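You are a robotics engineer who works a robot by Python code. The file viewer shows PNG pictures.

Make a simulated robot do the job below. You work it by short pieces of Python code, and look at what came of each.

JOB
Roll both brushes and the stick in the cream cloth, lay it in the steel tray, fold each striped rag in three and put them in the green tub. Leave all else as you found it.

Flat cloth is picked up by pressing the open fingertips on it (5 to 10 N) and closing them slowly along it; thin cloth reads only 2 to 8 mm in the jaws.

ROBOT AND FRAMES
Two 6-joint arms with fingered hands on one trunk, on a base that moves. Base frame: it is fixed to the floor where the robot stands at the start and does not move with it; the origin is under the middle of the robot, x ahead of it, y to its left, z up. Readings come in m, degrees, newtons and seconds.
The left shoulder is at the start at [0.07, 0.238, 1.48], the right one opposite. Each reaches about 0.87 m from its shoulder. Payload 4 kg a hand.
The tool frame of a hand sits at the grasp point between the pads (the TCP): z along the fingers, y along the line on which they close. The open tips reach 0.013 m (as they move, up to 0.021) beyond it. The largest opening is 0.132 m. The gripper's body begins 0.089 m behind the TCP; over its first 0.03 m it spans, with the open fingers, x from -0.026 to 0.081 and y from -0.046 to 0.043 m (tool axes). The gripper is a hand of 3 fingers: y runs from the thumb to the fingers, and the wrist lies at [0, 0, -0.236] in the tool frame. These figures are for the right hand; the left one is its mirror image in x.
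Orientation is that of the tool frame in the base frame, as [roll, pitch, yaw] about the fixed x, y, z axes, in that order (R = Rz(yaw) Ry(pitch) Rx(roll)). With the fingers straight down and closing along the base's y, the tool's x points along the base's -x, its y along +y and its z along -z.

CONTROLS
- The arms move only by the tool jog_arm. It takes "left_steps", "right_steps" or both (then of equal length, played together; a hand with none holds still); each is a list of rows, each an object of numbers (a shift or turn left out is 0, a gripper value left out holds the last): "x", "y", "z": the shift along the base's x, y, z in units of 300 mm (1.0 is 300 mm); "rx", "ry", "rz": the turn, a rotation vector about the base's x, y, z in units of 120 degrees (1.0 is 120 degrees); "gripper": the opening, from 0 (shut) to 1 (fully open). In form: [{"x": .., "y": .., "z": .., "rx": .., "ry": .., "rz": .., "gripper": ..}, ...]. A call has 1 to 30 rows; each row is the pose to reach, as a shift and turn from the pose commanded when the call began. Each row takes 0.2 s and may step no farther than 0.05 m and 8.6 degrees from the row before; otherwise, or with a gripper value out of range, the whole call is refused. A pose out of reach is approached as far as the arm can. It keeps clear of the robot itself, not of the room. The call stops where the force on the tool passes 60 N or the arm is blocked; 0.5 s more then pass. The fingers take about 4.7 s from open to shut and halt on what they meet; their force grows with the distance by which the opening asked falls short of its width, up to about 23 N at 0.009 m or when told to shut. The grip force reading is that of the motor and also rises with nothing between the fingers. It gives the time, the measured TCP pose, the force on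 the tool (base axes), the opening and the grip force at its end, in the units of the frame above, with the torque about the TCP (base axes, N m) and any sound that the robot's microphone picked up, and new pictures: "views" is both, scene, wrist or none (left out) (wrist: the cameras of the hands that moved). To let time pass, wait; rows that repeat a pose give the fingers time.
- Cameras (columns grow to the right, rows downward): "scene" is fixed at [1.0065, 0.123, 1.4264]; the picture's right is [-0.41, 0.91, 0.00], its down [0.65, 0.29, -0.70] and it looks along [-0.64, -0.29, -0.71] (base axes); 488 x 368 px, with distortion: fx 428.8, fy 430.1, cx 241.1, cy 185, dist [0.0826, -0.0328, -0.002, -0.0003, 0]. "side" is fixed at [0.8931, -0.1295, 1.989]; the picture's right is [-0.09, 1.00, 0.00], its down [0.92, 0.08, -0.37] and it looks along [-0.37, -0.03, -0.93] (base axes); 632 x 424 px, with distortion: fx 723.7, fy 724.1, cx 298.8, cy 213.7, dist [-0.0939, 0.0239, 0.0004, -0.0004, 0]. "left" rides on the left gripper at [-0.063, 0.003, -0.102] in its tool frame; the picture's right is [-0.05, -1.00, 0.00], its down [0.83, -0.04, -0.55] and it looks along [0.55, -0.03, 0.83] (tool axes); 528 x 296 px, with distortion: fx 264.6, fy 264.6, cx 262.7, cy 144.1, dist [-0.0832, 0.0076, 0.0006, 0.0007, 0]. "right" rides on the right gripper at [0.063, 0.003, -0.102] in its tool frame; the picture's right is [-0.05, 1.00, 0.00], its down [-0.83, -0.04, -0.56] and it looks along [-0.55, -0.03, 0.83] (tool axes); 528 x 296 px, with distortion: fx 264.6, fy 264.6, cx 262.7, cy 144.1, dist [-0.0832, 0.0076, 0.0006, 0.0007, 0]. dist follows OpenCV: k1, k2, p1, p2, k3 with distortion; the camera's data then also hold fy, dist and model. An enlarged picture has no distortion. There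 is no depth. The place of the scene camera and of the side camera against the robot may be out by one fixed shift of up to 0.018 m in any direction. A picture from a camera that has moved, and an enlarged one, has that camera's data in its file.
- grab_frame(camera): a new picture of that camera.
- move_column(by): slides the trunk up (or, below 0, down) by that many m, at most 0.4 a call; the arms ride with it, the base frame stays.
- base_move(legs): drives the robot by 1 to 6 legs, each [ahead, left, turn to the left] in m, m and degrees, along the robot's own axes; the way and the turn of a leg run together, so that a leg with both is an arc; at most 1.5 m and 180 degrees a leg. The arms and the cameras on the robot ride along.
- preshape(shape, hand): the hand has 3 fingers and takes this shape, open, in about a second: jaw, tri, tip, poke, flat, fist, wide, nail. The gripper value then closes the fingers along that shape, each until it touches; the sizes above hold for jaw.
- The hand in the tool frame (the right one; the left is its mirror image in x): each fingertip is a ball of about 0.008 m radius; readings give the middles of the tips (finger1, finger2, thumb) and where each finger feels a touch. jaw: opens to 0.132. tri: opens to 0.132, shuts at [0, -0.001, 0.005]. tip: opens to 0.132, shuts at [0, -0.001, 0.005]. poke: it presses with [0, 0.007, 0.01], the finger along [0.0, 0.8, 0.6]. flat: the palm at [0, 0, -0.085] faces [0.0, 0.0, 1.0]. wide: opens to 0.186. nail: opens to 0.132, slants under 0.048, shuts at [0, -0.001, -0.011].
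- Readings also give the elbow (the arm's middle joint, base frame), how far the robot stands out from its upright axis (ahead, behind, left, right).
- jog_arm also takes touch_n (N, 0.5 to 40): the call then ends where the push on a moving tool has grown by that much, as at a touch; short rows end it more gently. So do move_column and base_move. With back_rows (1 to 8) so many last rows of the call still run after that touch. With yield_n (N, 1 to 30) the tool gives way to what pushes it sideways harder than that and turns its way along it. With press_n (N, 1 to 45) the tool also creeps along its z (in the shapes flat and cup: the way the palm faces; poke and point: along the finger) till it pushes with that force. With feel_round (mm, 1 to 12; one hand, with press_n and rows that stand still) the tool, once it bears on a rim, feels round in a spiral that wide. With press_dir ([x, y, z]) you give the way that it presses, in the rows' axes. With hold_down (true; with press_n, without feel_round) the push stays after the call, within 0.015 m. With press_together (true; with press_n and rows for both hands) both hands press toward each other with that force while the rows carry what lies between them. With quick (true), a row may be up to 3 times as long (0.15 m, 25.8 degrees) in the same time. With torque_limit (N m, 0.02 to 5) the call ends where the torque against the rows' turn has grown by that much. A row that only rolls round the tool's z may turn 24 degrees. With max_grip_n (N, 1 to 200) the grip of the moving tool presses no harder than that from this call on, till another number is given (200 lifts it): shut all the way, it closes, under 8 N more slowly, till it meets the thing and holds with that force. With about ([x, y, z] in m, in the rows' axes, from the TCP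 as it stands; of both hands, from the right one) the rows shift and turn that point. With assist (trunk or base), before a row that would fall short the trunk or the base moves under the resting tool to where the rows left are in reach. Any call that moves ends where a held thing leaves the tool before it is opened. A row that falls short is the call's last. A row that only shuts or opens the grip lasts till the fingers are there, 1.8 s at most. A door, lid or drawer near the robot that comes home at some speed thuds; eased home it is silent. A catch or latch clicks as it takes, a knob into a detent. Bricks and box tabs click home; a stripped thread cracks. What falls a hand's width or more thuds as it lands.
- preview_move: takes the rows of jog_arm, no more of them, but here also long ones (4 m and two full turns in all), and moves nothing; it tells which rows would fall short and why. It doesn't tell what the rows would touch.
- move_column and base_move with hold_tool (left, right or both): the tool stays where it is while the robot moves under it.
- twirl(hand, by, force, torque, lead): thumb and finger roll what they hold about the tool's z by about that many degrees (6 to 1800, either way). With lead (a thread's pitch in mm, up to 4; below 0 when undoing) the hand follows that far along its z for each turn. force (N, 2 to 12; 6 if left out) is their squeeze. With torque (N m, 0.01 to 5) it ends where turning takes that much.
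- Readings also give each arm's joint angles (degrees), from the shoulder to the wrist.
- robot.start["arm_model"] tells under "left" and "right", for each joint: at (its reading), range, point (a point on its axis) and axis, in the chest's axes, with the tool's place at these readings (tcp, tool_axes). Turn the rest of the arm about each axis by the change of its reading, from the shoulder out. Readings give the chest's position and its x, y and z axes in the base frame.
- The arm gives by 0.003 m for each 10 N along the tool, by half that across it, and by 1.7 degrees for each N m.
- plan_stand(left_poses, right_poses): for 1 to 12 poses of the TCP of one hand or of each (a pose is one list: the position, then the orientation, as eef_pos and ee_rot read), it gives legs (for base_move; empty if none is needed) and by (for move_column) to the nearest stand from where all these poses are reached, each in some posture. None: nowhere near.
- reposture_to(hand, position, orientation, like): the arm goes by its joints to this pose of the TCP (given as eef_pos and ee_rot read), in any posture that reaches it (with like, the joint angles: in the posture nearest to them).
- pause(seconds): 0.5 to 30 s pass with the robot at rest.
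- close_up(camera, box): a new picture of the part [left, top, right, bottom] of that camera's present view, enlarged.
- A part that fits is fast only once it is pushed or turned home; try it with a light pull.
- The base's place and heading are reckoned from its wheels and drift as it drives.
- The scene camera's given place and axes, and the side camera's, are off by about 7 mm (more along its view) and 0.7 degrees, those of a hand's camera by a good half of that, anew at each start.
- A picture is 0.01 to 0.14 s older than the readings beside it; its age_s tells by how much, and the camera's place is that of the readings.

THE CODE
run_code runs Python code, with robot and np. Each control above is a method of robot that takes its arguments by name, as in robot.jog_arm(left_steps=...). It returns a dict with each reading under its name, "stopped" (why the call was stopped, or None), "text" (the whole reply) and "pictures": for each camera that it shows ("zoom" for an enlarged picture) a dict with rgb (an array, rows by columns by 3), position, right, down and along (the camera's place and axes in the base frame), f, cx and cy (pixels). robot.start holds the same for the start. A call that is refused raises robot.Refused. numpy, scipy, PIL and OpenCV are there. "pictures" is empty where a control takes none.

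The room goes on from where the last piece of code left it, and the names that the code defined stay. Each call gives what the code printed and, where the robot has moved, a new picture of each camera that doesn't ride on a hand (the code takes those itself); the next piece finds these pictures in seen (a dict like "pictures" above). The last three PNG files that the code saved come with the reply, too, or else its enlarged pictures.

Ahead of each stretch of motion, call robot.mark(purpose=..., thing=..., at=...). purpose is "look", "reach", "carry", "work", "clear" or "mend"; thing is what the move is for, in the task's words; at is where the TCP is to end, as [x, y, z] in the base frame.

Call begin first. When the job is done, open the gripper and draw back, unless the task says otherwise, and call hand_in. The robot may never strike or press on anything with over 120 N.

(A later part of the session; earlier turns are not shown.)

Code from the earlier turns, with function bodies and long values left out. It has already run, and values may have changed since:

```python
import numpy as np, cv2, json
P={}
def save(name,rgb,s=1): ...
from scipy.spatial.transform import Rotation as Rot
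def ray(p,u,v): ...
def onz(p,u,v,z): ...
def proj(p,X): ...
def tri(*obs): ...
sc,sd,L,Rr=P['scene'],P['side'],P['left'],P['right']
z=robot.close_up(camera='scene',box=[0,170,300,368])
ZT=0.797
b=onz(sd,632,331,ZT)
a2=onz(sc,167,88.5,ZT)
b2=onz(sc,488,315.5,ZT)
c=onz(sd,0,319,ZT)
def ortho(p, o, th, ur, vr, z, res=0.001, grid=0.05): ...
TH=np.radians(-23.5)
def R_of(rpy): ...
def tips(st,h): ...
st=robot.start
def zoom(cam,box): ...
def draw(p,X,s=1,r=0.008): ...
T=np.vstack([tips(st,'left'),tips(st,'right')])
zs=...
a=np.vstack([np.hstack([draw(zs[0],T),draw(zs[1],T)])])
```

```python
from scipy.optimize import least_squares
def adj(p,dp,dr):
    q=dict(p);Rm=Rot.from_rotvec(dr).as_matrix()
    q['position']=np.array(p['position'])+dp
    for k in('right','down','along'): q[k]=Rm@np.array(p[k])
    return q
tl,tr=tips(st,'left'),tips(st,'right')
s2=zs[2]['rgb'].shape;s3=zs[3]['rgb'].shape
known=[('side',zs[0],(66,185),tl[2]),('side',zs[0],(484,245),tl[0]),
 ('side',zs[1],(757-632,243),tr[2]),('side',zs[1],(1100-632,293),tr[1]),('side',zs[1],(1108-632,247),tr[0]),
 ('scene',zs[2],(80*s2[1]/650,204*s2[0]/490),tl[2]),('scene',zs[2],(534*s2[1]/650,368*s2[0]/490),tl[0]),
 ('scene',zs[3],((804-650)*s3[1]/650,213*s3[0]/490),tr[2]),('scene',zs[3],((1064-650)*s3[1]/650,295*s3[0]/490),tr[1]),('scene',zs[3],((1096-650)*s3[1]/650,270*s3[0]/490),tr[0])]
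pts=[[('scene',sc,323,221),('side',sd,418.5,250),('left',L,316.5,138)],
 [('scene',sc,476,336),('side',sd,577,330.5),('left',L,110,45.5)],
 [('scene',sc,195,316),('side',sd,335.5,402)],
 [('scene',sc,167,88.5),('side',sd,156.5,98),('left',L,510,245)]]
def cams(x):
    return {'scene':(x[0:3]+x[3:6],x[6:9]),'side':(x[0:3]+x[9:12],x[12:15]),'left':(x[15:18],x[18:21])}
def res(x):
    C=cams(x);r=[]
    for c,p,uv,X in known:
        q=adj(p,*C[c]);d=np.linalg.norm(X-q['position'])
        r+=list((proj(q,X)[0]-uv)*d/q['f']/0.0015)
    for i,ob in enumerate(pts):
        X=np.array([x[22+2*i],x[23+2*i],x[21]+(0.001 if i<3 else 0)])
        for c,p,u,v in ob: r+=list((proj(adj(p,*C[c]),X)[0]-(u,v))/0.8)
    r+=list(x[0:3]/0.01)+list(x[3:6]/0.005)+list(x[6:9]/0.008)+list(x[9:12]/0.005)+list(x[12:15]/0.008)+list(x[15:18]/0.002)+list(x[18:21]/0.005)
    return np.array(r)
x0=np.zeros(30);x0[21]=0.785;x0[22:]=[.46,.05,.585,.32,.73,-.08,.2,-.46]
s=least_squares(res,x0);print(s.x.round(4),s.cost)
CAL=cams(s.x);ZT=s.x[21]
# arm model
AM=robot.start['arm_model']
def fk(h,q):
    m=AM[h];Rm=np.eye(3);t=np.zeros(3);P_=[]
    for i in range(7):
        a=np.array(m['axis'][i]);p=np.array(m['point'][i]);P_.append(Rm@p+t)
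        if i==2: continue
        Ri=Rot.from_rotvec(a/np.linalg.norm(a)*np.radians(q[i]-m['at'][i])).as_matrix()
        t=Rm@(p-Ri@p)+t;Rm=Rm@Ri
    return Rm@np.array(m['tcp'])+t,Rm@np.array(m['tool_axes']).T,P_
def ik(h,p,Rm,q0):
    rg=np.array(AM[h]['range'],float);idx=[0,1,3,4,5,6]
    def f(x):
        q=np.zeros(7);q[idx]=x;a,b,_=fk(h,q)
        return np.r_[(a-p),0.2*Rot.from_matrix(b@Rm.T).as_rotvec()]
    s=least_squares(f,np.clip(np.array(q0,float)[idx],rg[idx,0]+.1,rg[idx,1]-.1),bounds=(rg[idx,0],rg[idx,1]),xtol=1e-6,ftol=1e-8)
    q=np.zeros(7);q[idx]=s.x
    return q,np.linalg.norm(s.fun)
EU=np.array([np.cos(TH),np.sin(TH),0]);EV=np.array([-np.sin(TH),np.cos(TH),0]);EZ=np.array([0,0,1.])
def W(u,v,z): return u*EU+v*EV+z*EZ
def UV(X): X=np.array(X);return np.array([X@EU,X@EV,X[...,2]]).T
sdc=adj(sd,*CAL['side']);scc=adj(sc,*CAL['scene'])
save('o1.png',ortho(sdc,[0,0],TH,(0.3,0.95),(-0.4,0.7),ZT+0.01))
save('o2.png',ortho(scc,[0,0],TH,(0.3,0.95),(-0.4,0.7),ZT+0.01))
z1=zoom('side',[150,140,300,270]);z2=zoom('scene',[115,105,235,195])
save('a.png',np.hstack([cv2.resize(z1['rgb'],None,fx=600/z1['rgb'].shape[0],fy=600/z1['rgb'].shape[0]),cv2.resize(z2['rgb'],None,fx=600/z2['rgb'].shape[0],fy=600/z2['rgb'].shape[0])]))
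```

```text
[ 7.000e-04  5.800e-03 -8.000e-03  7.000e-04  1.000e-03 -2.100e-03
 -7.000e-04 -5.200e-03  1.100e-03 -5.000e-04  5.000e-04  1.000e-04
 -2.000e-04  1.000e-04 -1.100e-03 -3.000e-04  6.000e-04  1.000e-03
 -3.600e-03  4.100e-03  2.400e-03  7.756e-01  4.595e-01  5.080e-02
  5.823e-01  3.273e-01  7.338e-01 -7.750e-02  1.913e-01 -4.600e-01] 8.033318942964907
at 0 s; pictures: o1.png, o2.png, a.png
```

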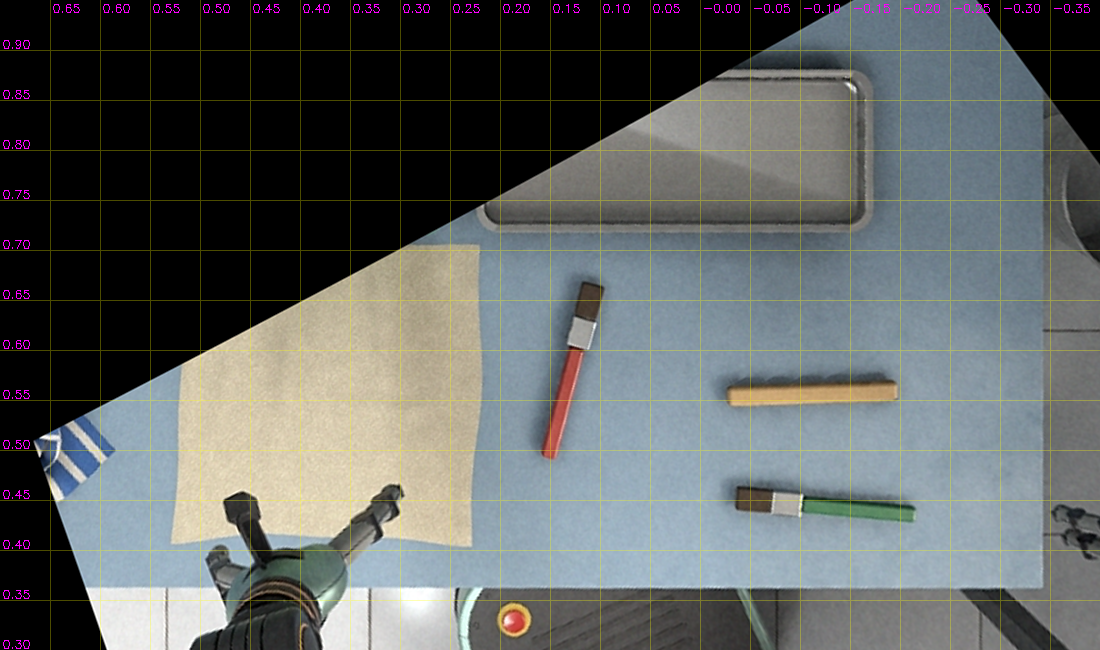

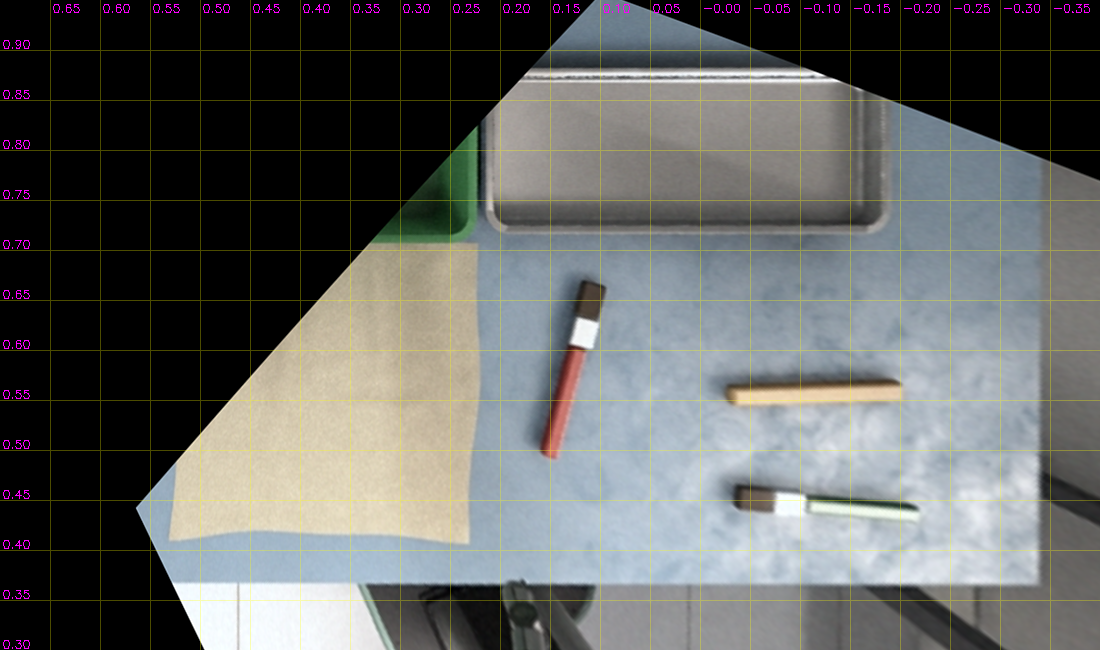

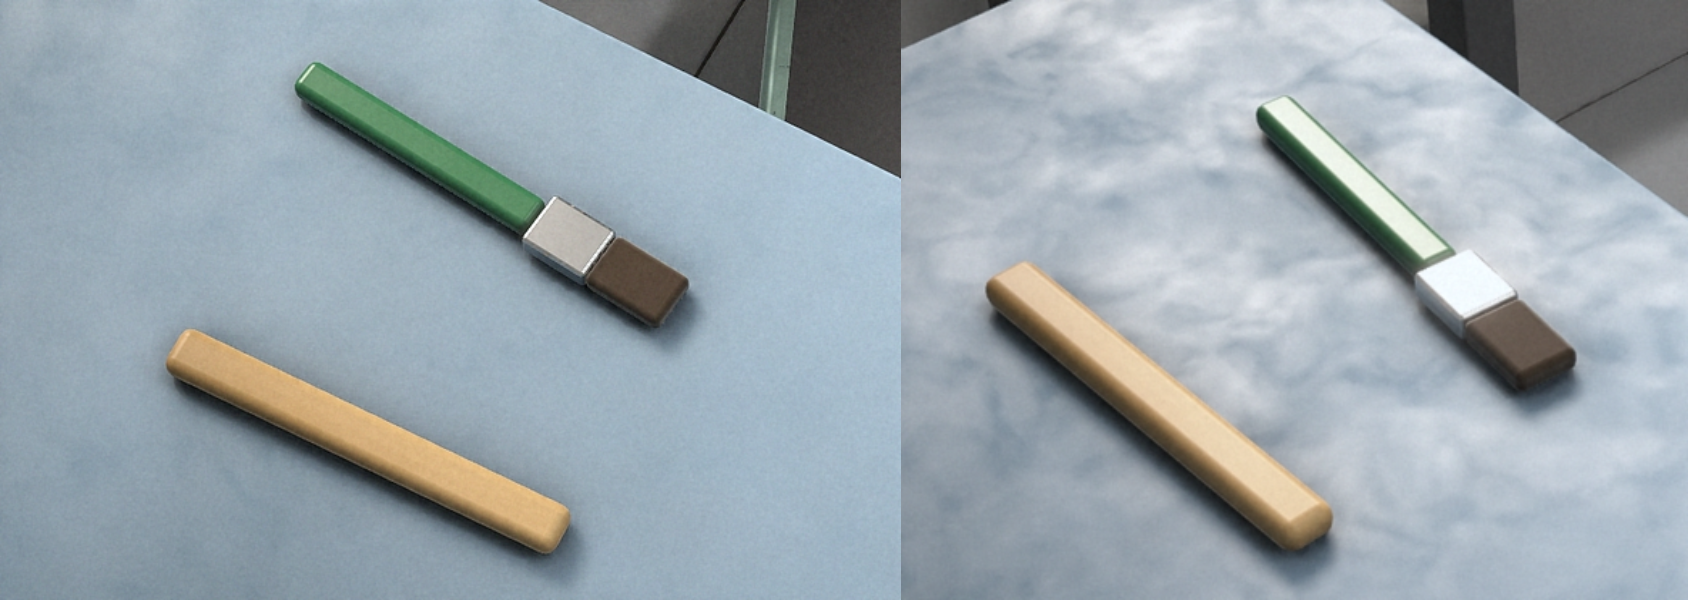

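```python
def Rtool(yaw,tu=0,tv=0):
    # table frame; yaw 0: tool x=-u, y=+v ; then tilt tu about v axis (wrist away from robot for +), tv about u axis
    R0=np.array([[-1,0,0],[0,1,0],[0,0,-1.]])
    return Rot.from_rotvec([np.radians(tv),0,0]).as_matrix()@Rot.from_rotvec([0,np.radians(tu),0]).as_matrix()@Rot.from_rotvec([0,0,np.radians(yaw)]).as_matrix()@R0
def test(h,stand,p,yaw,tu=0,tv=0,q0=None):
    if q0 is None: q0=[20,10,0,70,0,-80,(-90-yaw if h=='right' else 96+yaw)]
    q,e=ik(h,np.array(p)-np.array(stand),Rtool(yaw,tu,tv),q0)
    print(h,p,yaw,tu,tv,q.round(0),round(e,4),'elbow z',round(fk(h,q)[2][3][2]+stand[2],2))
for stand in ([0.0,0.33,1.33],[0.05,0.33,1.33],[0.0,0.30,1.28]):
    print(stand)
    test('right',stand,(0.445,-0.115,0.79),-90)
    test('right',stand,(0.557,-0.11,0.79),-90)
    test('right',stand,(0.59,0.128,0.79),0)
    test('right',stand,(0.49,0.373,0.79),-90)
    test('right',stand,(0.49,0.35,0.79),-90)
    test('right',stand,(0.80,0.025,0.80),-90)
    test('right',stand,(0.69,0.27,0.79),0,15)
    test('left',stand,(0.69,0.47,0.79),-180,15)
    test('right',stand,(0.42,0.27,0.79),0,-30)
    test('left',stand,(0.42,0.47,0.79),-180,-30)
    test('left',stand,(0.49,0.373,0.79),-90)
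```

```text
[0.0, 0.33, 1.33]
right (0.445, -0.115, 0.79) -90 0 0 [  8.  31.   0.  79.  30. -88.  -6.] 0.0 elbow z 1.06
right (0.557, -0.11, 0.79) -90 0 0 [ 35.  21.   0.  44.  17. -81. -15.] 0.0 elbow z 1.1
right (0.59, 0.128, 0.79) 0 0 0 [ 36.  -4.   0.  47.  -3. -84. -88.] 0.0 elbow z 1.09
right (0.49, 0.373, 0.79) -90 0 0 [ 34. -23.   0.  41. -10. -83.  16.] 0.05 elbow z 1.1
right (0.49, 0.35, 0.79) -90 0 0 [ 28. -23.   0.  51. -13. -86.  13.] 0.0398 elbow z 1.08
right (0.8, 0.025, 0.8) -90 0 0 [ 59.   5.   0.  11.   3. -50.  -5.] 0.1107 elbow z 1.19
right (0.69, 0.27, 0.79) 0 15 0 [ 58. -13.   0.  11.  -4. -66. -77.] 0.0897 elbow z 1.19
left (0.69, 0.47, 0.79) -180 15 0 [ 58.  -8.   0.  11.  -2. -68. -83.] 0.0802 elbow z 1.19
right (0.42, 0.27, 0.79) 0 -30 0 [ -18.  -23.    0.  103.   -7.  -56. -103.] 0.0462 elbow z 1.04
left (0.42, 0.47, 0.79) -180 -30 0 [-21. -23.   0. 108. -17. -56. -99.] 0.0008 elbow z 1.04
left (0.49, 0.373, 0.79) -90 0 0 [ 19. -23.   0.  68. -20. -89.   8.] 0.011 elbow z 1.06
[0.05, 0.33, 1.33]
right (0.445, -0.115, 0.79) -90 0 0 [ -3.  36.   0.  89.  36. -86.  -0.] 0.0 elbow z 1.07
right (0.557, -0.11, 0.79) -90 0 0 [ 21.  25.   0.  63.  23. -87. -11.] 0.0 elbow z 1.07
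right (0.59, 0.128, 0.79) 0 0 0 [ 24.  -4.   0.  67.  -4. -91. -88.] 0.0 elbow z 1.05
right (0.49, 0.373, 0.79) -90 0 0 [ 21. -23.   0.  60.  -8. -90.  11.] 0.0693 elbow z 1.07
right (0.49, 0.35, 0.79) -90 0 0 [ 17. -23.   0.  66. -11. -91.   9.] 0.0583 elbow z 1.06
right (0.8, 0.025, 0.8) -90 0 0 [ 59.   5.   0.  11.   3. -55.  -5.] 0.0767 elbow z 1.19
right (0.69, 0.27, 0.79) 0 15 0 [ 57. -14.   0.  11.  -4. -71. -76.] 0.0598 elbow z 1.19
left (0.69, 0.47, 0.79) -180 15 0 [ 57.  -8.   0.  11.  -2. -73. -82.] 0.0499 elbow z 1.18
right (0.42, 0.27, 0.79) 0 -30 0 [ -28.  -23.    0.  109.   -1.  -53. -109.] 0.055 elbow z 1.06
left (0.42, 0.47, 0.79) -180 -30 0 [ -30.  -23.    0.  114.  -12.  -54. -103.] 0.0093 elbow z 1.06
left (0.49, 0.373, 0.79) -90 0 0 [ 10. -23.   0.  79. -17. -93.   4.] 0.0282 elbow z 1.05
[0.0, 0.3, 1.28]
right (0.445, -0.115, 0.79) -90 0 0 [  7.  31.   0.  91.  31. -97.   0.] 0.0 elbow z 1.01
right (0.557, -0.11, 0.79) -90 0 0 [ 31.  20.   0.  61.  17. -93. -10.] 0.0 elbow z 1.04
right (0.59, 0.128, 0.79) 0 0 0 [ 35.  -7.   0.  58.  -6. -93. -86.] 0.0 elbow z 1.04
right (0.49, 0.373, 0.79) -90 0 0 [ 60. -23.   0.   2.   2. -73.  20.] 0.0734 elbow z 1.16
right (0.49, 0.35, 0.79) -90 0 0 [ 34. -23.   0.  50.  -6. -93.  15.] 0.0658 elbow z 1.05
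right (0.8, 0.025, 0.8) -90 0 0 [ 63.   3.   0.  11.   1. -56.  -3.] 0.0942 elbow z 1.16
right (0.69, 0.27, 0.79) 0 15 0 [ 62. -16.   0.  11.  -3. -71. -75.] 0.081 elbow z 1.16
left (0.69, 0.47, 0.79) -180 15 0 [ 63.  -5.   0.  11.  -1. -75. -85.] 0.064 elbow z 1.16
right (0.42, 0.27, 0.79) 0 -30 0 [ -16.  -23.    0.  110.   -0.  -67. -106.] 0.0764 elbow z 0.99
left (0.42, 0.47, 0.79) -180 -30 0 [ -21.  -21.    0.  119.  -14.  -67. -101.] 0.0 elbow z 0.99
left (0.49, 0.373, 0.79) -90 0 0 [ 17. -23.   0.  81. -21. -99.   4.] 0.0073 elbow z 1.01
at 0 s; pictures: none, as the robot has not moved
```

```python
from scipy.spatial.transform import Slerp
RT=Rot.from_rotvec([0,0,TH]).as_matrix()
ST=dict(robot.start)
def upd(r):
    global ST
    for k,v in r.items():
        if k not in('pictures',): ST[k]=v
    return r
def pose(h):
    return RT.T@np.array(ST[h+'_eef_pos']),RT.T@R_of(ST[h+'_ee_rot'])
def show(r=None):
    for h in('left','right'):
        p,Rm=pose(h)
        print(h,'uvz',p.round(4),'z',Rm[:,2].round(2),'y',Rm[:,1].round(2),'open',ST[h+'_opening'],'gf',ST[h+'_grasp_force'],'F',(RT.T@np.array(ST[h+'_wrist_force'])).round(1),'q',ST[h+'_joint angles'])
    print('t',ST['clock'],'stopped',ST.get('stopped'),'chest',UV(ST['chest position']).round(3),'base',ST['robot x, y, heading'])
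    if r is not None:
        keys=('clock','left_','right_','trunk travel','robot x','stands out','chest ')
        for l in r['text'].split('\n'):
            if not l.startswith(keys) or 'touch' in l: print('  |',l)
def mkrow(p0,R0,p,Rm,g=None,prev=None):
    d=RT@(p-p0)/0.3
    rv=RT@Rot.from_matrix(Rm@R0.T).as_rotvec()
    if prev is not None and np.linalg.norm(rv)>1e-6:
        alt=rv*(1-2*np.pi/np.linalg.norm(rv))
        if np.linalg.norm(alt-prev)<np.linalg.norm(rv-prev): rv=alt
    r=dict(zip(('x','y','z','rx','ry','rz'),[float(x) for x in list(d)+list(np.degrees(rv)/120)]))
    if g is not None: r['gripper']=float(np.clip(g,0,1))
    return r,rv
def rows_from(h,poses,start=None):
    p0,R0=pose(h) if start is None else start
    out=[];prev=np.zeros(3)
    for p,Rm,g in poses:
        r,prev=mkrow(p0,R0,np.array(p,float),Rm,g,prev);out.append(r)
    return out
def path(h,wps,n=None,step=0.035,ang=7.5,smooth=True,start=None,ease=True):
    # wps: list of (p,R,g); returns list of poses along a corner-rounded path
    p0,R0=pose(h) if start is None else start
    ps=[p0]+[np.array(w[0],float) for w in wps];Rs=[R0]
    for w in wps: Rs.append(Rs[-1] if w[1] is None else w[1])
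    c=[0]
    for i in range(1,len(ps)):
        c.append(c[-1]+max(np.linalg.norm(ps[i]-ps[i-1])/step,np.degrees(Rot.from_matrix(Rs[i]@Rs[i-1].T).magnitude())/ang,1e-3))
    c=np.array(c);need=int(np.ceil(c[-1]))+(1 if ease else 0)
    if n=='?': return need
    n=max(need,1) if n is None else n
    w=np.ones(n)
    if ease and n>=3: w[0]=0.5;w[-1]=0.5
    s=np.minimum(np.cumsum(w)/w.sum()*c[-1],c[-1])
    sl=Slerp(c,Rot.from_matrix(np.array(Rs)));ps=np.array(ps)
    P_=np.stack([np.interp(s,c,ps[:,k]) for k in range(3)],1)
    if smooth and n>2:
        Q=np.vstack([p0,P_]);P_[:-1]=0.2*Q[:-2]+0.6*Q[1:-1]+0.2*Q[2:]
    out=[]
    for i in range(n):
        k=min(np.searchsorted(c,s[i]-1e-9),len(wps))-1
        g=None
        for w_ in wps[:max(k,0)+1]:
            if w_[2] is not None: g=w_[2]
        out.append((P_[i],sl(s[i]).as_matrix(),g))
    return out
def play(left=None,right=None,preview=False,quiet=False,**kw):
    a={}
    if left: a['left_steps']=rows_from('left',left)
    if right: a['right_steps']=rows_from('right',right)
    if preview:
        r=robot.preview_move(**a);print(r['text'][:1500]);return r
    r=upd(robot.jog_arm(**a,**kw))
    if not quiet: show(r)
    return r
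def go(left=None,right=None,preview=False,step=0.035,ang=7.5,n=None,smooth=True,**kw):
    ns=[path(h,w,'?',step,ang) for h,w in(('left',left),('right',right)) if w]
    n=max(ns+[n or 1])
    return play(path('left',left,n,step,ang,smooth) if left else None,path('right',right,n,step,ang,smooth) if right else None,preview,**kw)
def mark(purpose,thing,p): robot.mark(purpose=purpose,thing=thing,at=[float(x) for x in RT@np.array(p,float)])
def B(x,y,z): return RT.T@np.array([x,y,z])
lw=[(B(0.52,0.22,1.12),Rtool(23.5-90),None),(B(0.42,0.30,1.20),Rtool(23.5-180),None)]
rw=[(B(0.37,-0.575,1.03),Rtool(23.5-90),0.38)]
go(lw,rw,preview=True)
```

```text
left hand would fall short: row 10, 11, 12, 13, 14, 15, 16, 17, 18, 19, 20, 21, 22, 23, 24, 25, 26 (row 10: joint 5 at its end (1 is at the shoulder); short by 0.011 m and 5.0 degrees; no clear posture reaches the last pose from here; it does with the base 0.1 m ahead and 0.0 to the left; it does with the tool turned by [0.0, -15.0, 0.0] degrees about the base axes; with assist the robot looks for a place from which the rows are in reach)
left fingertips at the last pose, as now bent (base frame): [[0.407, 0.227, 1.196], [0.431, 0.227, 1.196], [0.419, 0.376, 1.197]]
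right fingertips at the last pose, as now bent (base frame): [[0.443, -0.562, 1.026], [0.443, -0.586, 1.026], [0.294, -0.574, 1.028]]
at 0 s; pictures: scene, side
```

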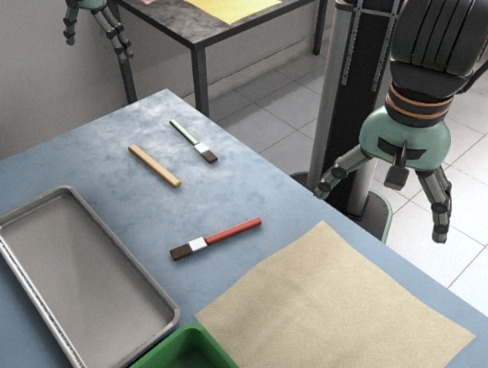

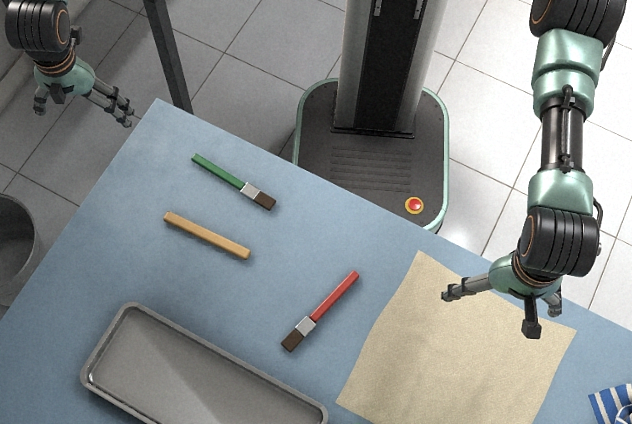

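```python
lw=[(B(0.50,0.22,1.06),Rtool(23.5-90),None),(B(0.40,0.30,1.11),Rtool(23.5-180),None)]
r=go(lw,rw,preview=True)
if 'fall short' not in r['text'] or 'would fall short' not in r['text']:
    mark('look','striped rags',B(0.40,0.30,1.11))
    r=go(lw,rw,views='wrist')
    P1=r['pictures']
    save('l.png',P1['left']['rgb'],2);save('r.png',P1['right']['rgb'],2)
    print(ST['right_fingertips'])
```

```text
left hand would fall short: row 14, 15, 16, 17, 18, 19, 20, 21, 22, 23, 24, 25, 26 (row 14: joint 5 at its end (1 is at the shoulder); short by 0.013 m and 7.0 degrees; no clear posture reaches the last pose from here; it does with the base 0.1 m ahead and 0.0 to the left; it does with the tool turned by [0.0, -15.0, 0.0] degrees about the base axes; with assist the robot looks for a place from which the rows are in reach)
left fingertips at the last pose, as now bent (base frame): [[0.387, 0.227, 1.106], [0.411, 0.227, 1.106], [0.399, 0.376, 1.107]]
right fingertips at the last pose, as now bent (base frame): [[0.443, -0.562, 1.026], [0.443, -0.586, 1.026], [0.294, -0.574, 1.028]]
at 0 s; pictures: scene, side
```

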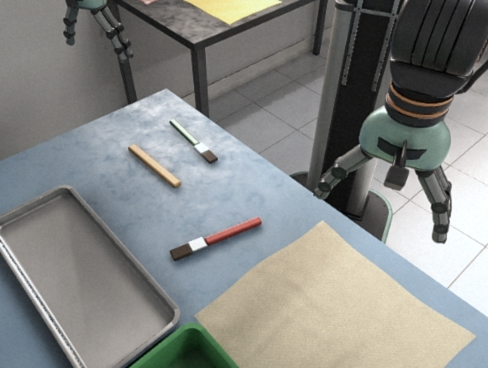

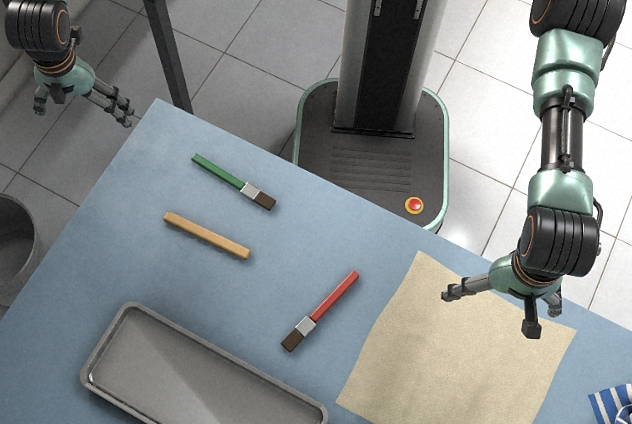

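```python
def ikf(h,p,Rm):
    # analytic approx; p in chest frame. returns q(1,2,4,5,6) and feasibility margins
    s=1 if h=='left' else -1
    w=np.array(p)-0.236*Rm[:,2]-np.array([0.0667,s*0.2377,0]);L1,L2=0.3695,0.3255
    d=np.linalg.norm(w);ce=(d*d-L1*L1-L2*L2)/(2*L1*L2)
    if ce>np.cos(np.radians(12)): return None
    e=np.arccos(ce);a=L1+L2*ce;b=L2*np.sin(e)
    if abs(w[1])>a: return None
    q2=np.arcsin(s*w[1]/a);q1=np.arctan2(w[0],-w[2])-np.arctan2(b,a*np.cos(q2))
    f=np.array([np.sin(e),s*ce*np.sin(q2),-ce*np.cos(q2)]);f=Rot.from_rotvec([0,-q1,0]).apply(f)
    q6=np.degrees(np.arccos(f@Rm[:,2]))
    return np.degrees(q1),np.degrees(q2),np.degrees(e),q6
for h in('left','right'):
    m=AM[h];print(np.linalg.norm(np.array(m['point'][3])-m['point'][1]),np.linalg.norm(np.array(m['point'][5])-m['point'][3]),ikf(h,m['tcp'],np.array(m['tool_axes']).T),m['at'])
def ok(h,p,Rm):
    r=ikf(h,p,Rm)
    if r is None: return '.'
    if r[1]<-22.5: return 'a'
    if r[3]>114: return 'w'
    if r[2]>143 or r[0]<-65: return 'e'
    return '#'
for lat in (0.08,0.12,0.24,0.4):
    print('lat',lat,' x from 0.25 to 0.80 by 0.025')
    for dz in np.arange(0.30,0.72,0.05):
        print('%.2f'%dz,''.join(ok('left',[x,lat,-dz],Rtool(0)) for x in np.arange(0.25,0.81,0.025)))
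```

```text
0.3219877171570369 0.3168735078860333 (np.float64(36.077535476613164), np.float64(-10.830071645796519), np.float64(63.45846558769143), np.float64(99.72748670403288)) [38.2, -10.78, 0.0, 54.96, -8.42, -93.56, 96.17]
0.3219636159568345 0.3168544302988361 (np.float64(-15.62226348377862), np.float64(52.67348559933919), np.float64(90.8193699966346), np.float64(74.69899097481888)) [-21.27, 56.97, 0.0, 90.43, 56.81, -68.92, -89.61]
lat 0.08  x from 0.25 to 0.80 by 0.025
0.30 ...aaaaaaaaaawwww###...
0.35 ..aaaaaaaaaaaww#####...
0.40 .aaaaaaaaaaa#######....
0.45 aaaaaaaaaaa########....
0.50 aaaaaaaaaa########.....
0.55 aaaaaaaaa########......
0.60 aaaaaaa#########.......
0.65 aaaa##########.........
0.70 a############..........
lat 0.12  x from 0.25 to 0.80 by 0.025
0.30 .aaaaaaaaawwwwwww###...
0.35 aaaaaaaaaawwwww#####...
0.40 aaaaaaaaawwww#######...
0.45 aaaaaaaa###########....
0.50 aaaaaaa###########.....
0.55 aaaaa############......
0.60 aa##############.......
0.65 ###############........
0.70 #############..........
lat 0.24  x from 0.25 to 0.80 by 0.025
0.30 wwwwwwwwwwwwwwwwww###..
0.35 wwwwwwwwwwwwwwww####...
0.40 wwwwwwwwwwwwww######...
0.45 wwwwwwwwww#########....
0.50 ###################....
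0.55 ##################.....
0.60 #################......
0.65 ###############........
0.70 ##############.........
lat 0.4  x from 0.25 to 0.80 by 0.025
0.30 ...##wwwwwwwwwwww###...
0.35 ..###wwwwwwwwww#####...
0.40 .######wwww########....
0.45 ###################....
0.50 ##################.....
0.55 #################......
0.60 ################.......
0.65 ##############.........
0.70 #############..........
at 0 s; pictures: none, as the robot has not moved
```

```python
def ikf(h,p,Rm):
    s=1 if h=='left' else -1
    w=np.array(p)-0.236*Rm[:,2]-np.array([0.0667,0.002+s*0.2377,0]);L1,L2=0.322,0.317
    d=np.linalg.norm(w);ce=(d*d-L1*L1-L2*L2)/(2*L1*L2)
    if ce>np.cos(np.radians(12)): return None
    e=np.arccos(ce);a=L1+L2*ce;b=L2*np.sin(e)
    if abs(w[1])>a: return (0,-90 if s*w[1]<0 else 200,np.degrees(e),0)
    q2=np.arcsin(s*w[1]/a);q1=np.arctan2(w[0],-w[2])-np.arctan2(b,a*np.cos(q2))
    f=np.array([np.sin(e),s*ce*np.sin(q2),-ce*np.cos(q2)]);f=Rot.from_rotvec([0,-q1,0]).apply(f)
    q6=np.degrees(np.arccos(f@Rm[:,2]))
    return np.round([np.degrees(q1),np.degrees(q2),np.degrees(e),q6],1)
for h in('left','right'):
    m=AM[h];print(ikf(h,m['tcp'],np.array(m['tool_axes']).T),m['at'])
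print('     '+''.join('%-4d'%round(x*100) for x in np.arange(0.25,0.81,0.1)))
for tu in (0,-25,25):
  for lat in (0.08,0.12,0.24,0.4,0.55):
    if tu and lat in(0.08,0.4,0.55): continue
    print('tu',tu,'lat',lat)
    for dz in np.arange(0.35,0.72,0.05):
        print('%.2f'%dz,''.join(ok('left',[x,lat,-dz],Rtool(0,tu)) for x in np.arange(0.25,0.81,0.025)))
```

```text
[ 43.7 -10.4  44.3  88.3] [38.2, -10.78, 0.0, 54.96, -8.42, -93.56, 96.17]
[-12.3  50.6  79.8  71.2] [-21.27, 56.97, 0.0, 90.43, 56.81, -68.92, -89.61]
     25  35  45  55  65  75  
tu 0 lat 0.08
0.35 aaaaaaaaaaaa#####......
0.40 aaaaaaaaaaaa#####......
0.45 aaaaaaaaaaa#####.......
0.50 aaaaaaaaaa#####........
0.55 aaaaaaaa######.........
0.60 aaaaaa#######..........
0.65 aaaa#######............
0.70 #########..............
tu 0 lat 0.12
0.35 aaaaaaaaaaww######.....
0.40 aaaaaaaaa########......
0.45 aaaaaaaa#########......
0.50 aaaaaaa#########.......
0.55 aaaaa##########........
0.60 aa###########..........
0.65 ############...........
0.70 ##########.............
tu 0 lat 0.24
0.35 wwwwwwwwwwwww#####.....
0.40 wwwwwwwwww########.....
0.45 #################......
0.50 ################.......
0.55 ###############........
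0.60 ##############.........
0.65 ############...........
0.70 ###########............
tu 0 lat 0.4
0.35 #######wwww######......
0.40 #################......
0.45 ################.......
0.50 ###############........
0.55 ##############.........
0.60 #############..........
0.65 ###########............
0.70 #########..............
tu 0 lat 0.55
0.35 ###############........
0.40 ##############.........
0.45 ##############.........
0.50 #############..........
0.55 ###########............
0.60 ##########.............
0.65 ########...............
0.70 #####..................
tu -25 lat 0.12
0.35 aaaaaaaaaaaaa#########.
0.40 aaaaaaaaaaaaa########..
0.45 aaaaaaaaaaa#########...
0.50 aaaaaaaaaa#########....
0.55 aaaaaaaa##########.....
0.60 aaaaa############......
0.65 ###############........
0.70 #############..........
tu -25 lat 0.24
0.35 eee###################.
0.40 #####################..
0.45 #####################..
0.50 ####################...
0.55 ###################....
0.60 #################......
0.65 ################.......
0.70 ##############.........
tu 25 lat 0.12
0.35 aaaaawwwwwwww#.........
0.40 aaaaawwwwwww#..........
0.45 aaawwwwwww##...........
0.50 aawwwww####............
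0.55 ##########.............
0.60 #########..............
0.65 #######................
0.70 #####..................
tu 25 lat 0.24
0.35 wwwwwwwwwwwwww.........
0.40 wwwwwwwwwwwww..........
0.45 wwwwwwwwwww##..........
0.50 wwwwwwww####...........
0.55 ###########............
0.60 #########..............
0.65 ########...............
0.70 ######.................
at 0 s; pictures: none, as the robot has not moved
```

```python
_e=np.radians(np.arange(11,145,0.25));_b=0.03+0.3155*np.sin(_e)-0.03*np.cos(_e);_a=0.32+0.3155*np.cos(_e)+0.03*np.sin(_e);_d=np.hypot(_a,_b)
def ikf(h,p,Rm):
    s=1 if h=='left' else -1
    w=np.array(p)-0.236*Rm[:,2]-np.array([0.0667,0.002+s*0.2377,0])
    d=np.linalg.norm(w)
    if d>0.634: return None
    e=np.interp(-d,-_d,_e);a=np.interp(e,_e,_a);b=np.interp(e,_e,_b)
    if abs(w[1])>a: return (0,-90 if s*w[1]<0 else 200,np.degrees(e),0)
    q2=np.arcsin(s*w[1]/a);q1=np.arctan2(w[0],-w[2])-np.arctan2(b,a*np.cos(q2))
    f=np.array([np.sin(e),s*np.cos(e)*np.sin(q2),-np.cos(e)*np.cos(q2)]);f=Rot.from_rotvec([0,-q1,0]).apply(f)
    q6=np.degrees(np.arccos(f@Rm[:,2]))
    return np.round([np.degrees(q1),np.degrees(q2),np.degrees(e),q6],1)
for h in('left','right'):
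    m=AM[h];print(ikf(h,m['tcp'],np.array(m['tool_axes']).T),m['at'])
print('     '+''.join('%-4d'%round(x*100) for x in np.arange(0.25,0.81,0.1)))
for tu in (0,-25,20):
  for lat in (0.08,0.12,0.24,0.4,0.55):
    if tu and lat in(0.08,0.4,0.55): continue
    print('tu',tu,'lat',lat)
    for dz in np.arange(0.35,0.72,0.05):
        print('%.2f'%dz,''.join(ok('left',[x,lat,-dz],Rtool(0,tu)) for x in np.arange(0.25,0.81,0.025)))
```

```text
[ 38.4 -10.8  54.8  93.4] [38.2, -10.78, 0.0, 54.96, -8.42, -93.56, 96.17]
[-21.3  57.2  90.5  68.8] [-21.27, 56.97, 0.0, 90.43, 56.81, -68.92, -89.61]
     25  35  45  55  65  75  
tu 0 lat 0.08
0.35 aaaaaaaaaaaaa####......
0.40 aaaaaaaaaaaa#####......
0.45 aaaaaaaaaaaa####.......
0.50 aaaaaaaaaaa####........
0.55 aaaaaaaaa#####.........
0.60 aaaaaaa######..........
0.65 aaaaa######............
0.70 a########..............
tu 0 lat 0.12
0.35 aaaaaaaaaaawww####.....
0.40 aaaaaaaaaaw######......
0.45 aaaaaaaaa########......
0.50 aaaaaaaa########.......
0.55 aaaaaa#########........
0.60 aaaa#########..........
0.65 ############...........
0.70 ##########.............
tu 0 lat 0.24
0.35 wwwwwwwwwwwwwww###.....
0.40 wwwwwwwwwwww######.....
0.45 ###wwwww#########......
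0.50 ################.......
0.55 ###############........
0.60 ##############.........
0.65 ############...........
0.70 ##########.............
tu 0 lat 0.4
0.35 #######wwwwww####......
0.40 #################......
0.45 ################.......
0.50 ###############........
0.55 ##############.........
0.60 #############..........
0.65 ###########............
0.70 #########..............
tu 0 lat 0.55
0.35 ###############........
0.40 ##############.........
0.45 ##############.........
0.50 #############..........
0.55 ###########............
0.60 ##########.............
0.65 ########...............
0.70 #####..................
tu -25 lat 0.12
0.35 aaaaaaaaaaaaaa#######..
0.40 aaaaaaaaaaaaaa#######..
0.45 aaaaaaaaaaaaa#######...
0.50 aaaaaaaaaaa########....
0.55 aaaaaaaaa#########.....
0.60 aaaaaa###########......
0.65 aa#############........
0.70 #############..........
tu -25 lat 0.24
0.35 eeeeee################.
0.40 eeee#################..
0.45 e####################..
0.50 ####################...
0.55 ###################....
0.60 #################......
0.65 ################.......
0.70 #############..........
tu 20 lat 0.12
0.35 aaaaaaawwwwwww.........
0.40 aaaaaaawwwwww#.........
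0.45 aaaaawwwwww##..........
0.50 aaaawwww####...........
0.55 aa#########............
0.60 ##########.............
0.65 ########...............
0.70 ######.................
tu 20 lat 0.24
0.35 wwwwwwwwwwwwwww........
0.40 wwwwwwwwwwwwww.........
0.45 wwwwwwwwwwww##.........
0.50 wwwwwwwwww###..........
0.55 ##ww########...........
0.60 ##########.............
0.65 #########..............
0.70 #######................
at 0 s; pictures: none, as the robot has not moved
```

```python
Rl=RT.T@Rtool(0,-36)
lw=[(B(0.57,0.28,1.20),Rl,None)]
r=go(lw,rw,preview=True)
if 'would fall short' not in r['text']:
    mark('look','striped rags',B(0.57,0.28,1.20))
    r=go(lw,rw,views='wrist')
    P1=r['pictures']
    save('l.png',P1['left']['rgb'],2);save('r.png',P1['right']['rgb'],2)
    print(ST['right_fingertips'])
```

```text
every row is in reach
left fingertips at the last pose, as now bent (base frame): [[0.581, 0.355, 1.204], [0.562, 0.355, 1.19], [0.571, 0.206, 1.198]]
right fingertips at the last pose, as now bent (base frame): [[0.443, -0.562, 1.026], [0.443, -0.586, 1.026], [0.294, -0.574, 1.028]]
left uvz [0.4095 0.485  1.2014] z [ 0.54  0.24 -0.81] y [-0.4   0.92  0.  ] open 0.1318 gf 0.1 F [ 1.2 -0.2  0.1] q [16.2, 13.8, 0.0, 120.0, 13.1, -99.1, 96.7]
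right uvz [ 0.5691 -0.3798  1.0299] z [-0. -0. -1.] y [ 0.92  0.4  -0.  ] open 0.0493 gf 0.0 F [ 0.2  0.1 -0.1] q [-15.6, 69.7, 0.0, 88.5, 70.0, -73.9, -1.5]
t 3.7 stopped None chest [ 0.003 -0.     1.48 ] base [-0.0017, 0.0014, -0.0]
  | left joints allow a turn about the tool's z of: [270.0, -70.0]
  | right joints allow a turn about the tool's z of: [170.0, -170.0]
[[0.0115, 0.0331, 0.0055], [-0.012, 0.0328, 0.0049], [0.0002, -0.0348, 0.0038]]
at 4 s; pictures: scene, side, l.png, r.png
```

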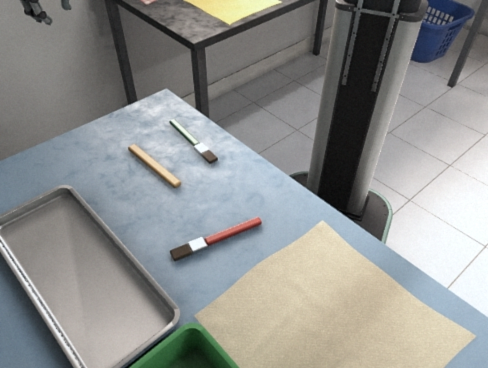

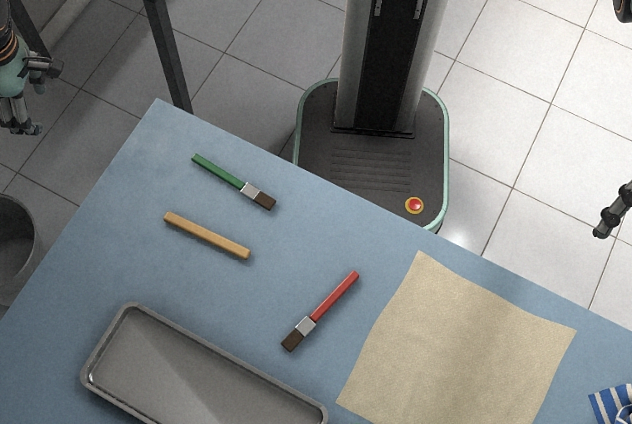

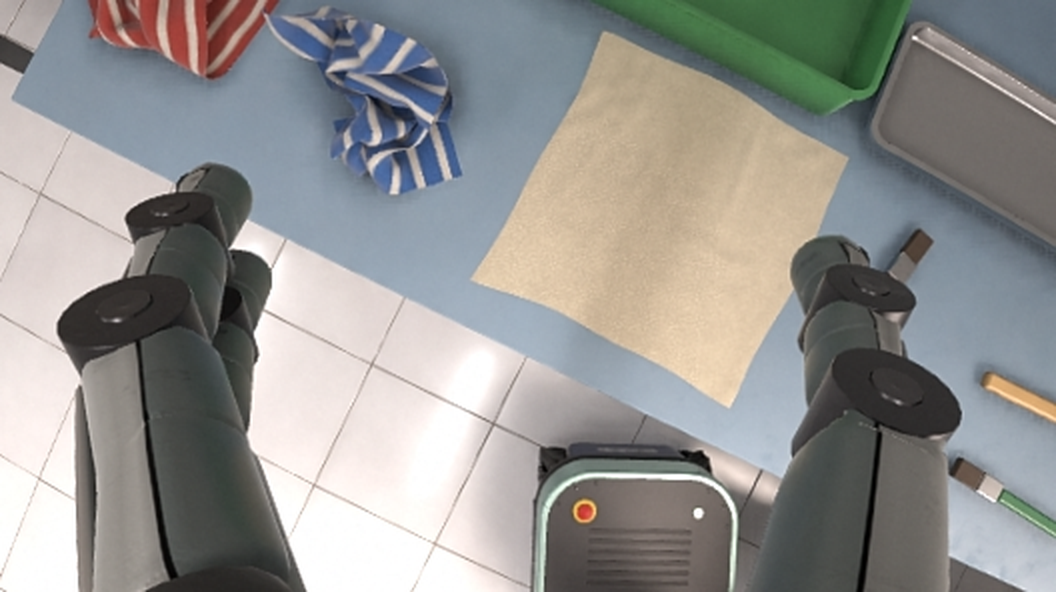

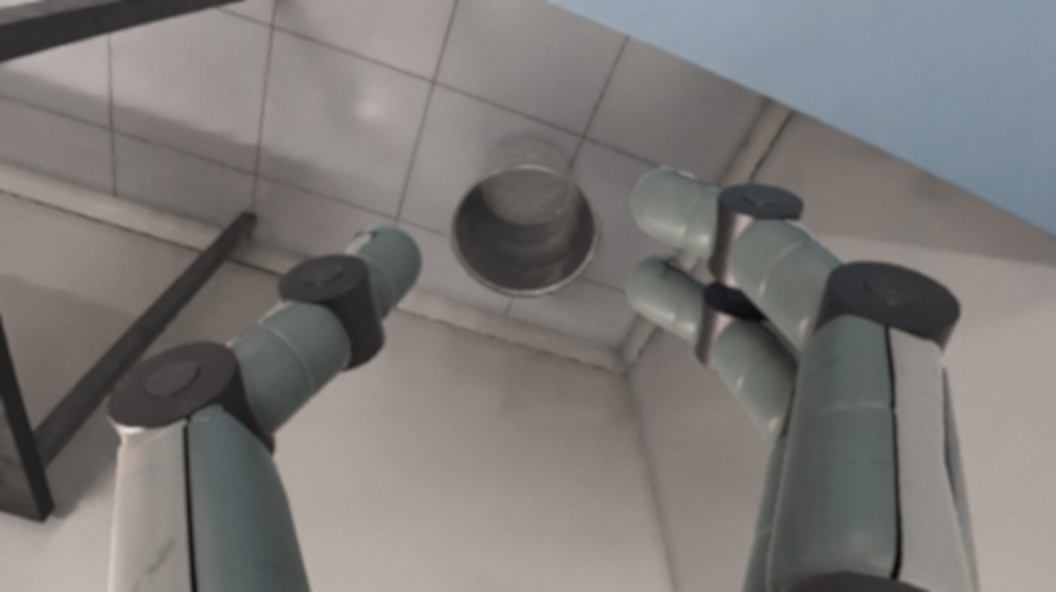

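```python
save('o1.png',ortho(P1['left'],[0,0],TH,(0.25,1.0),(-0.2,1.3),0.778,res=0.0012))
print('tub corner',tri((P1['left'],414,56),(scc,188,323)))
z=zoom('left',[30,0,260,110]);save('z.png',z['rgb'],2)
z=zoom('scene',[90,0,330,60]);save('z2.png',z['rgb'],2)
```

```text
tub corner (array([ 0.7722, -0.0518,  0.8135]), array([0.0183, 0.0183]))
at 4 s; pictures: o1.png, z.png, z2.png
```

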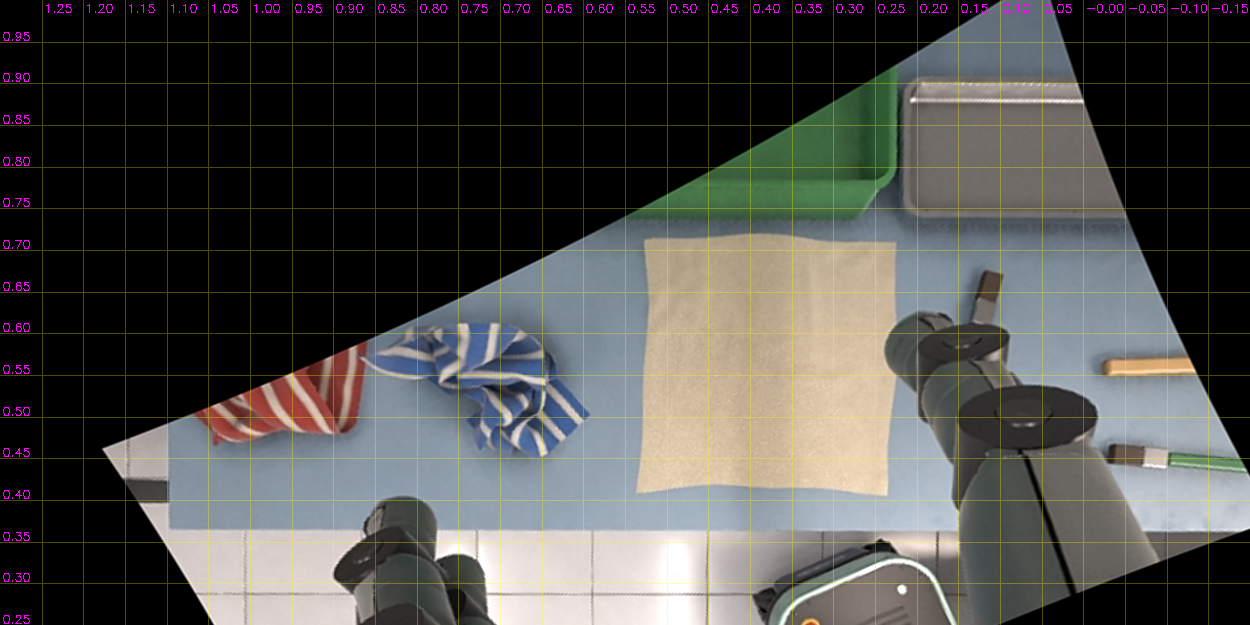

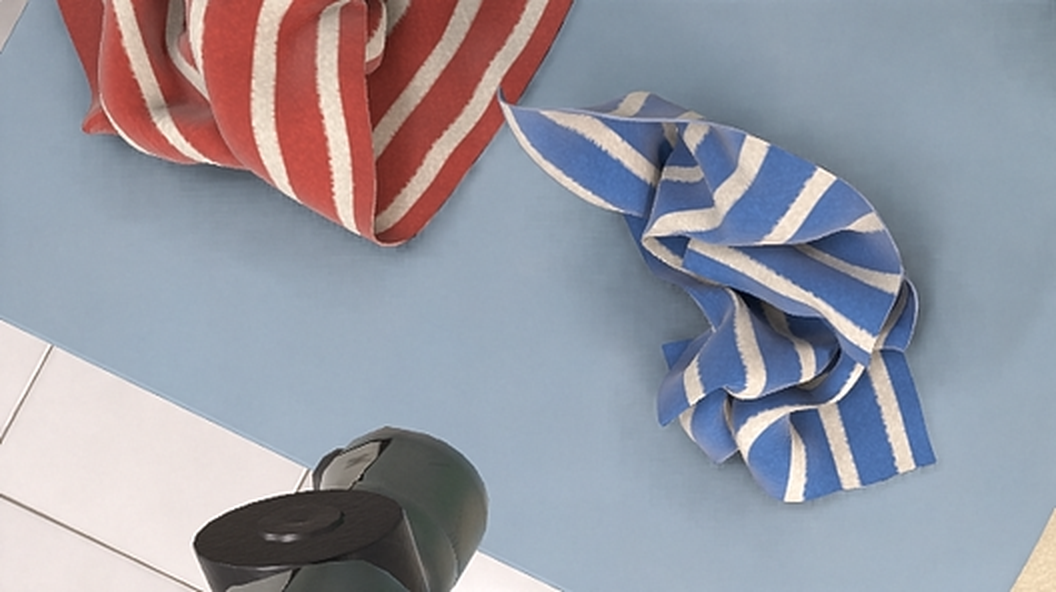

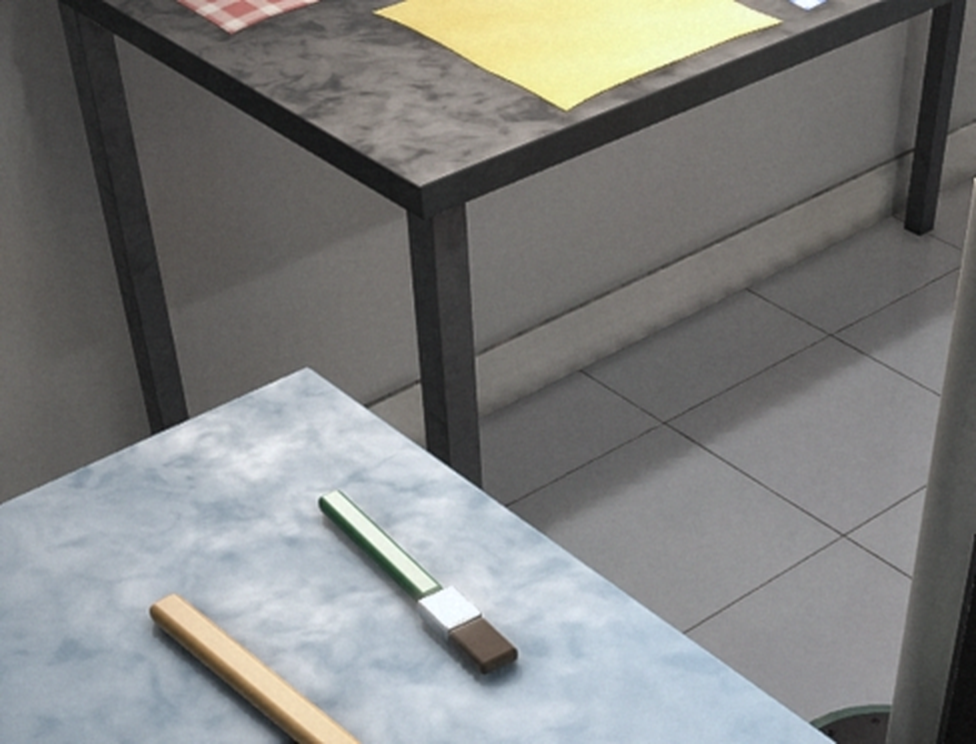

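```python
z=zoom('scene',[255,0,315,20]);save('z.png',z['rgb'],2)
z=zoom('scene',[400,0,488,80]);save('z2.png',z['rgb'],2)
print(UV(onz(scc,289,2,0.78)),UV(onz(scc,193,45,0.78)))
```

```text
[-0.26378582 -0.49267665  0.78      ] [ 0.16743166 -0.47987103  0.78      ]
at 4 s; pictures: z.png, z2.png
```

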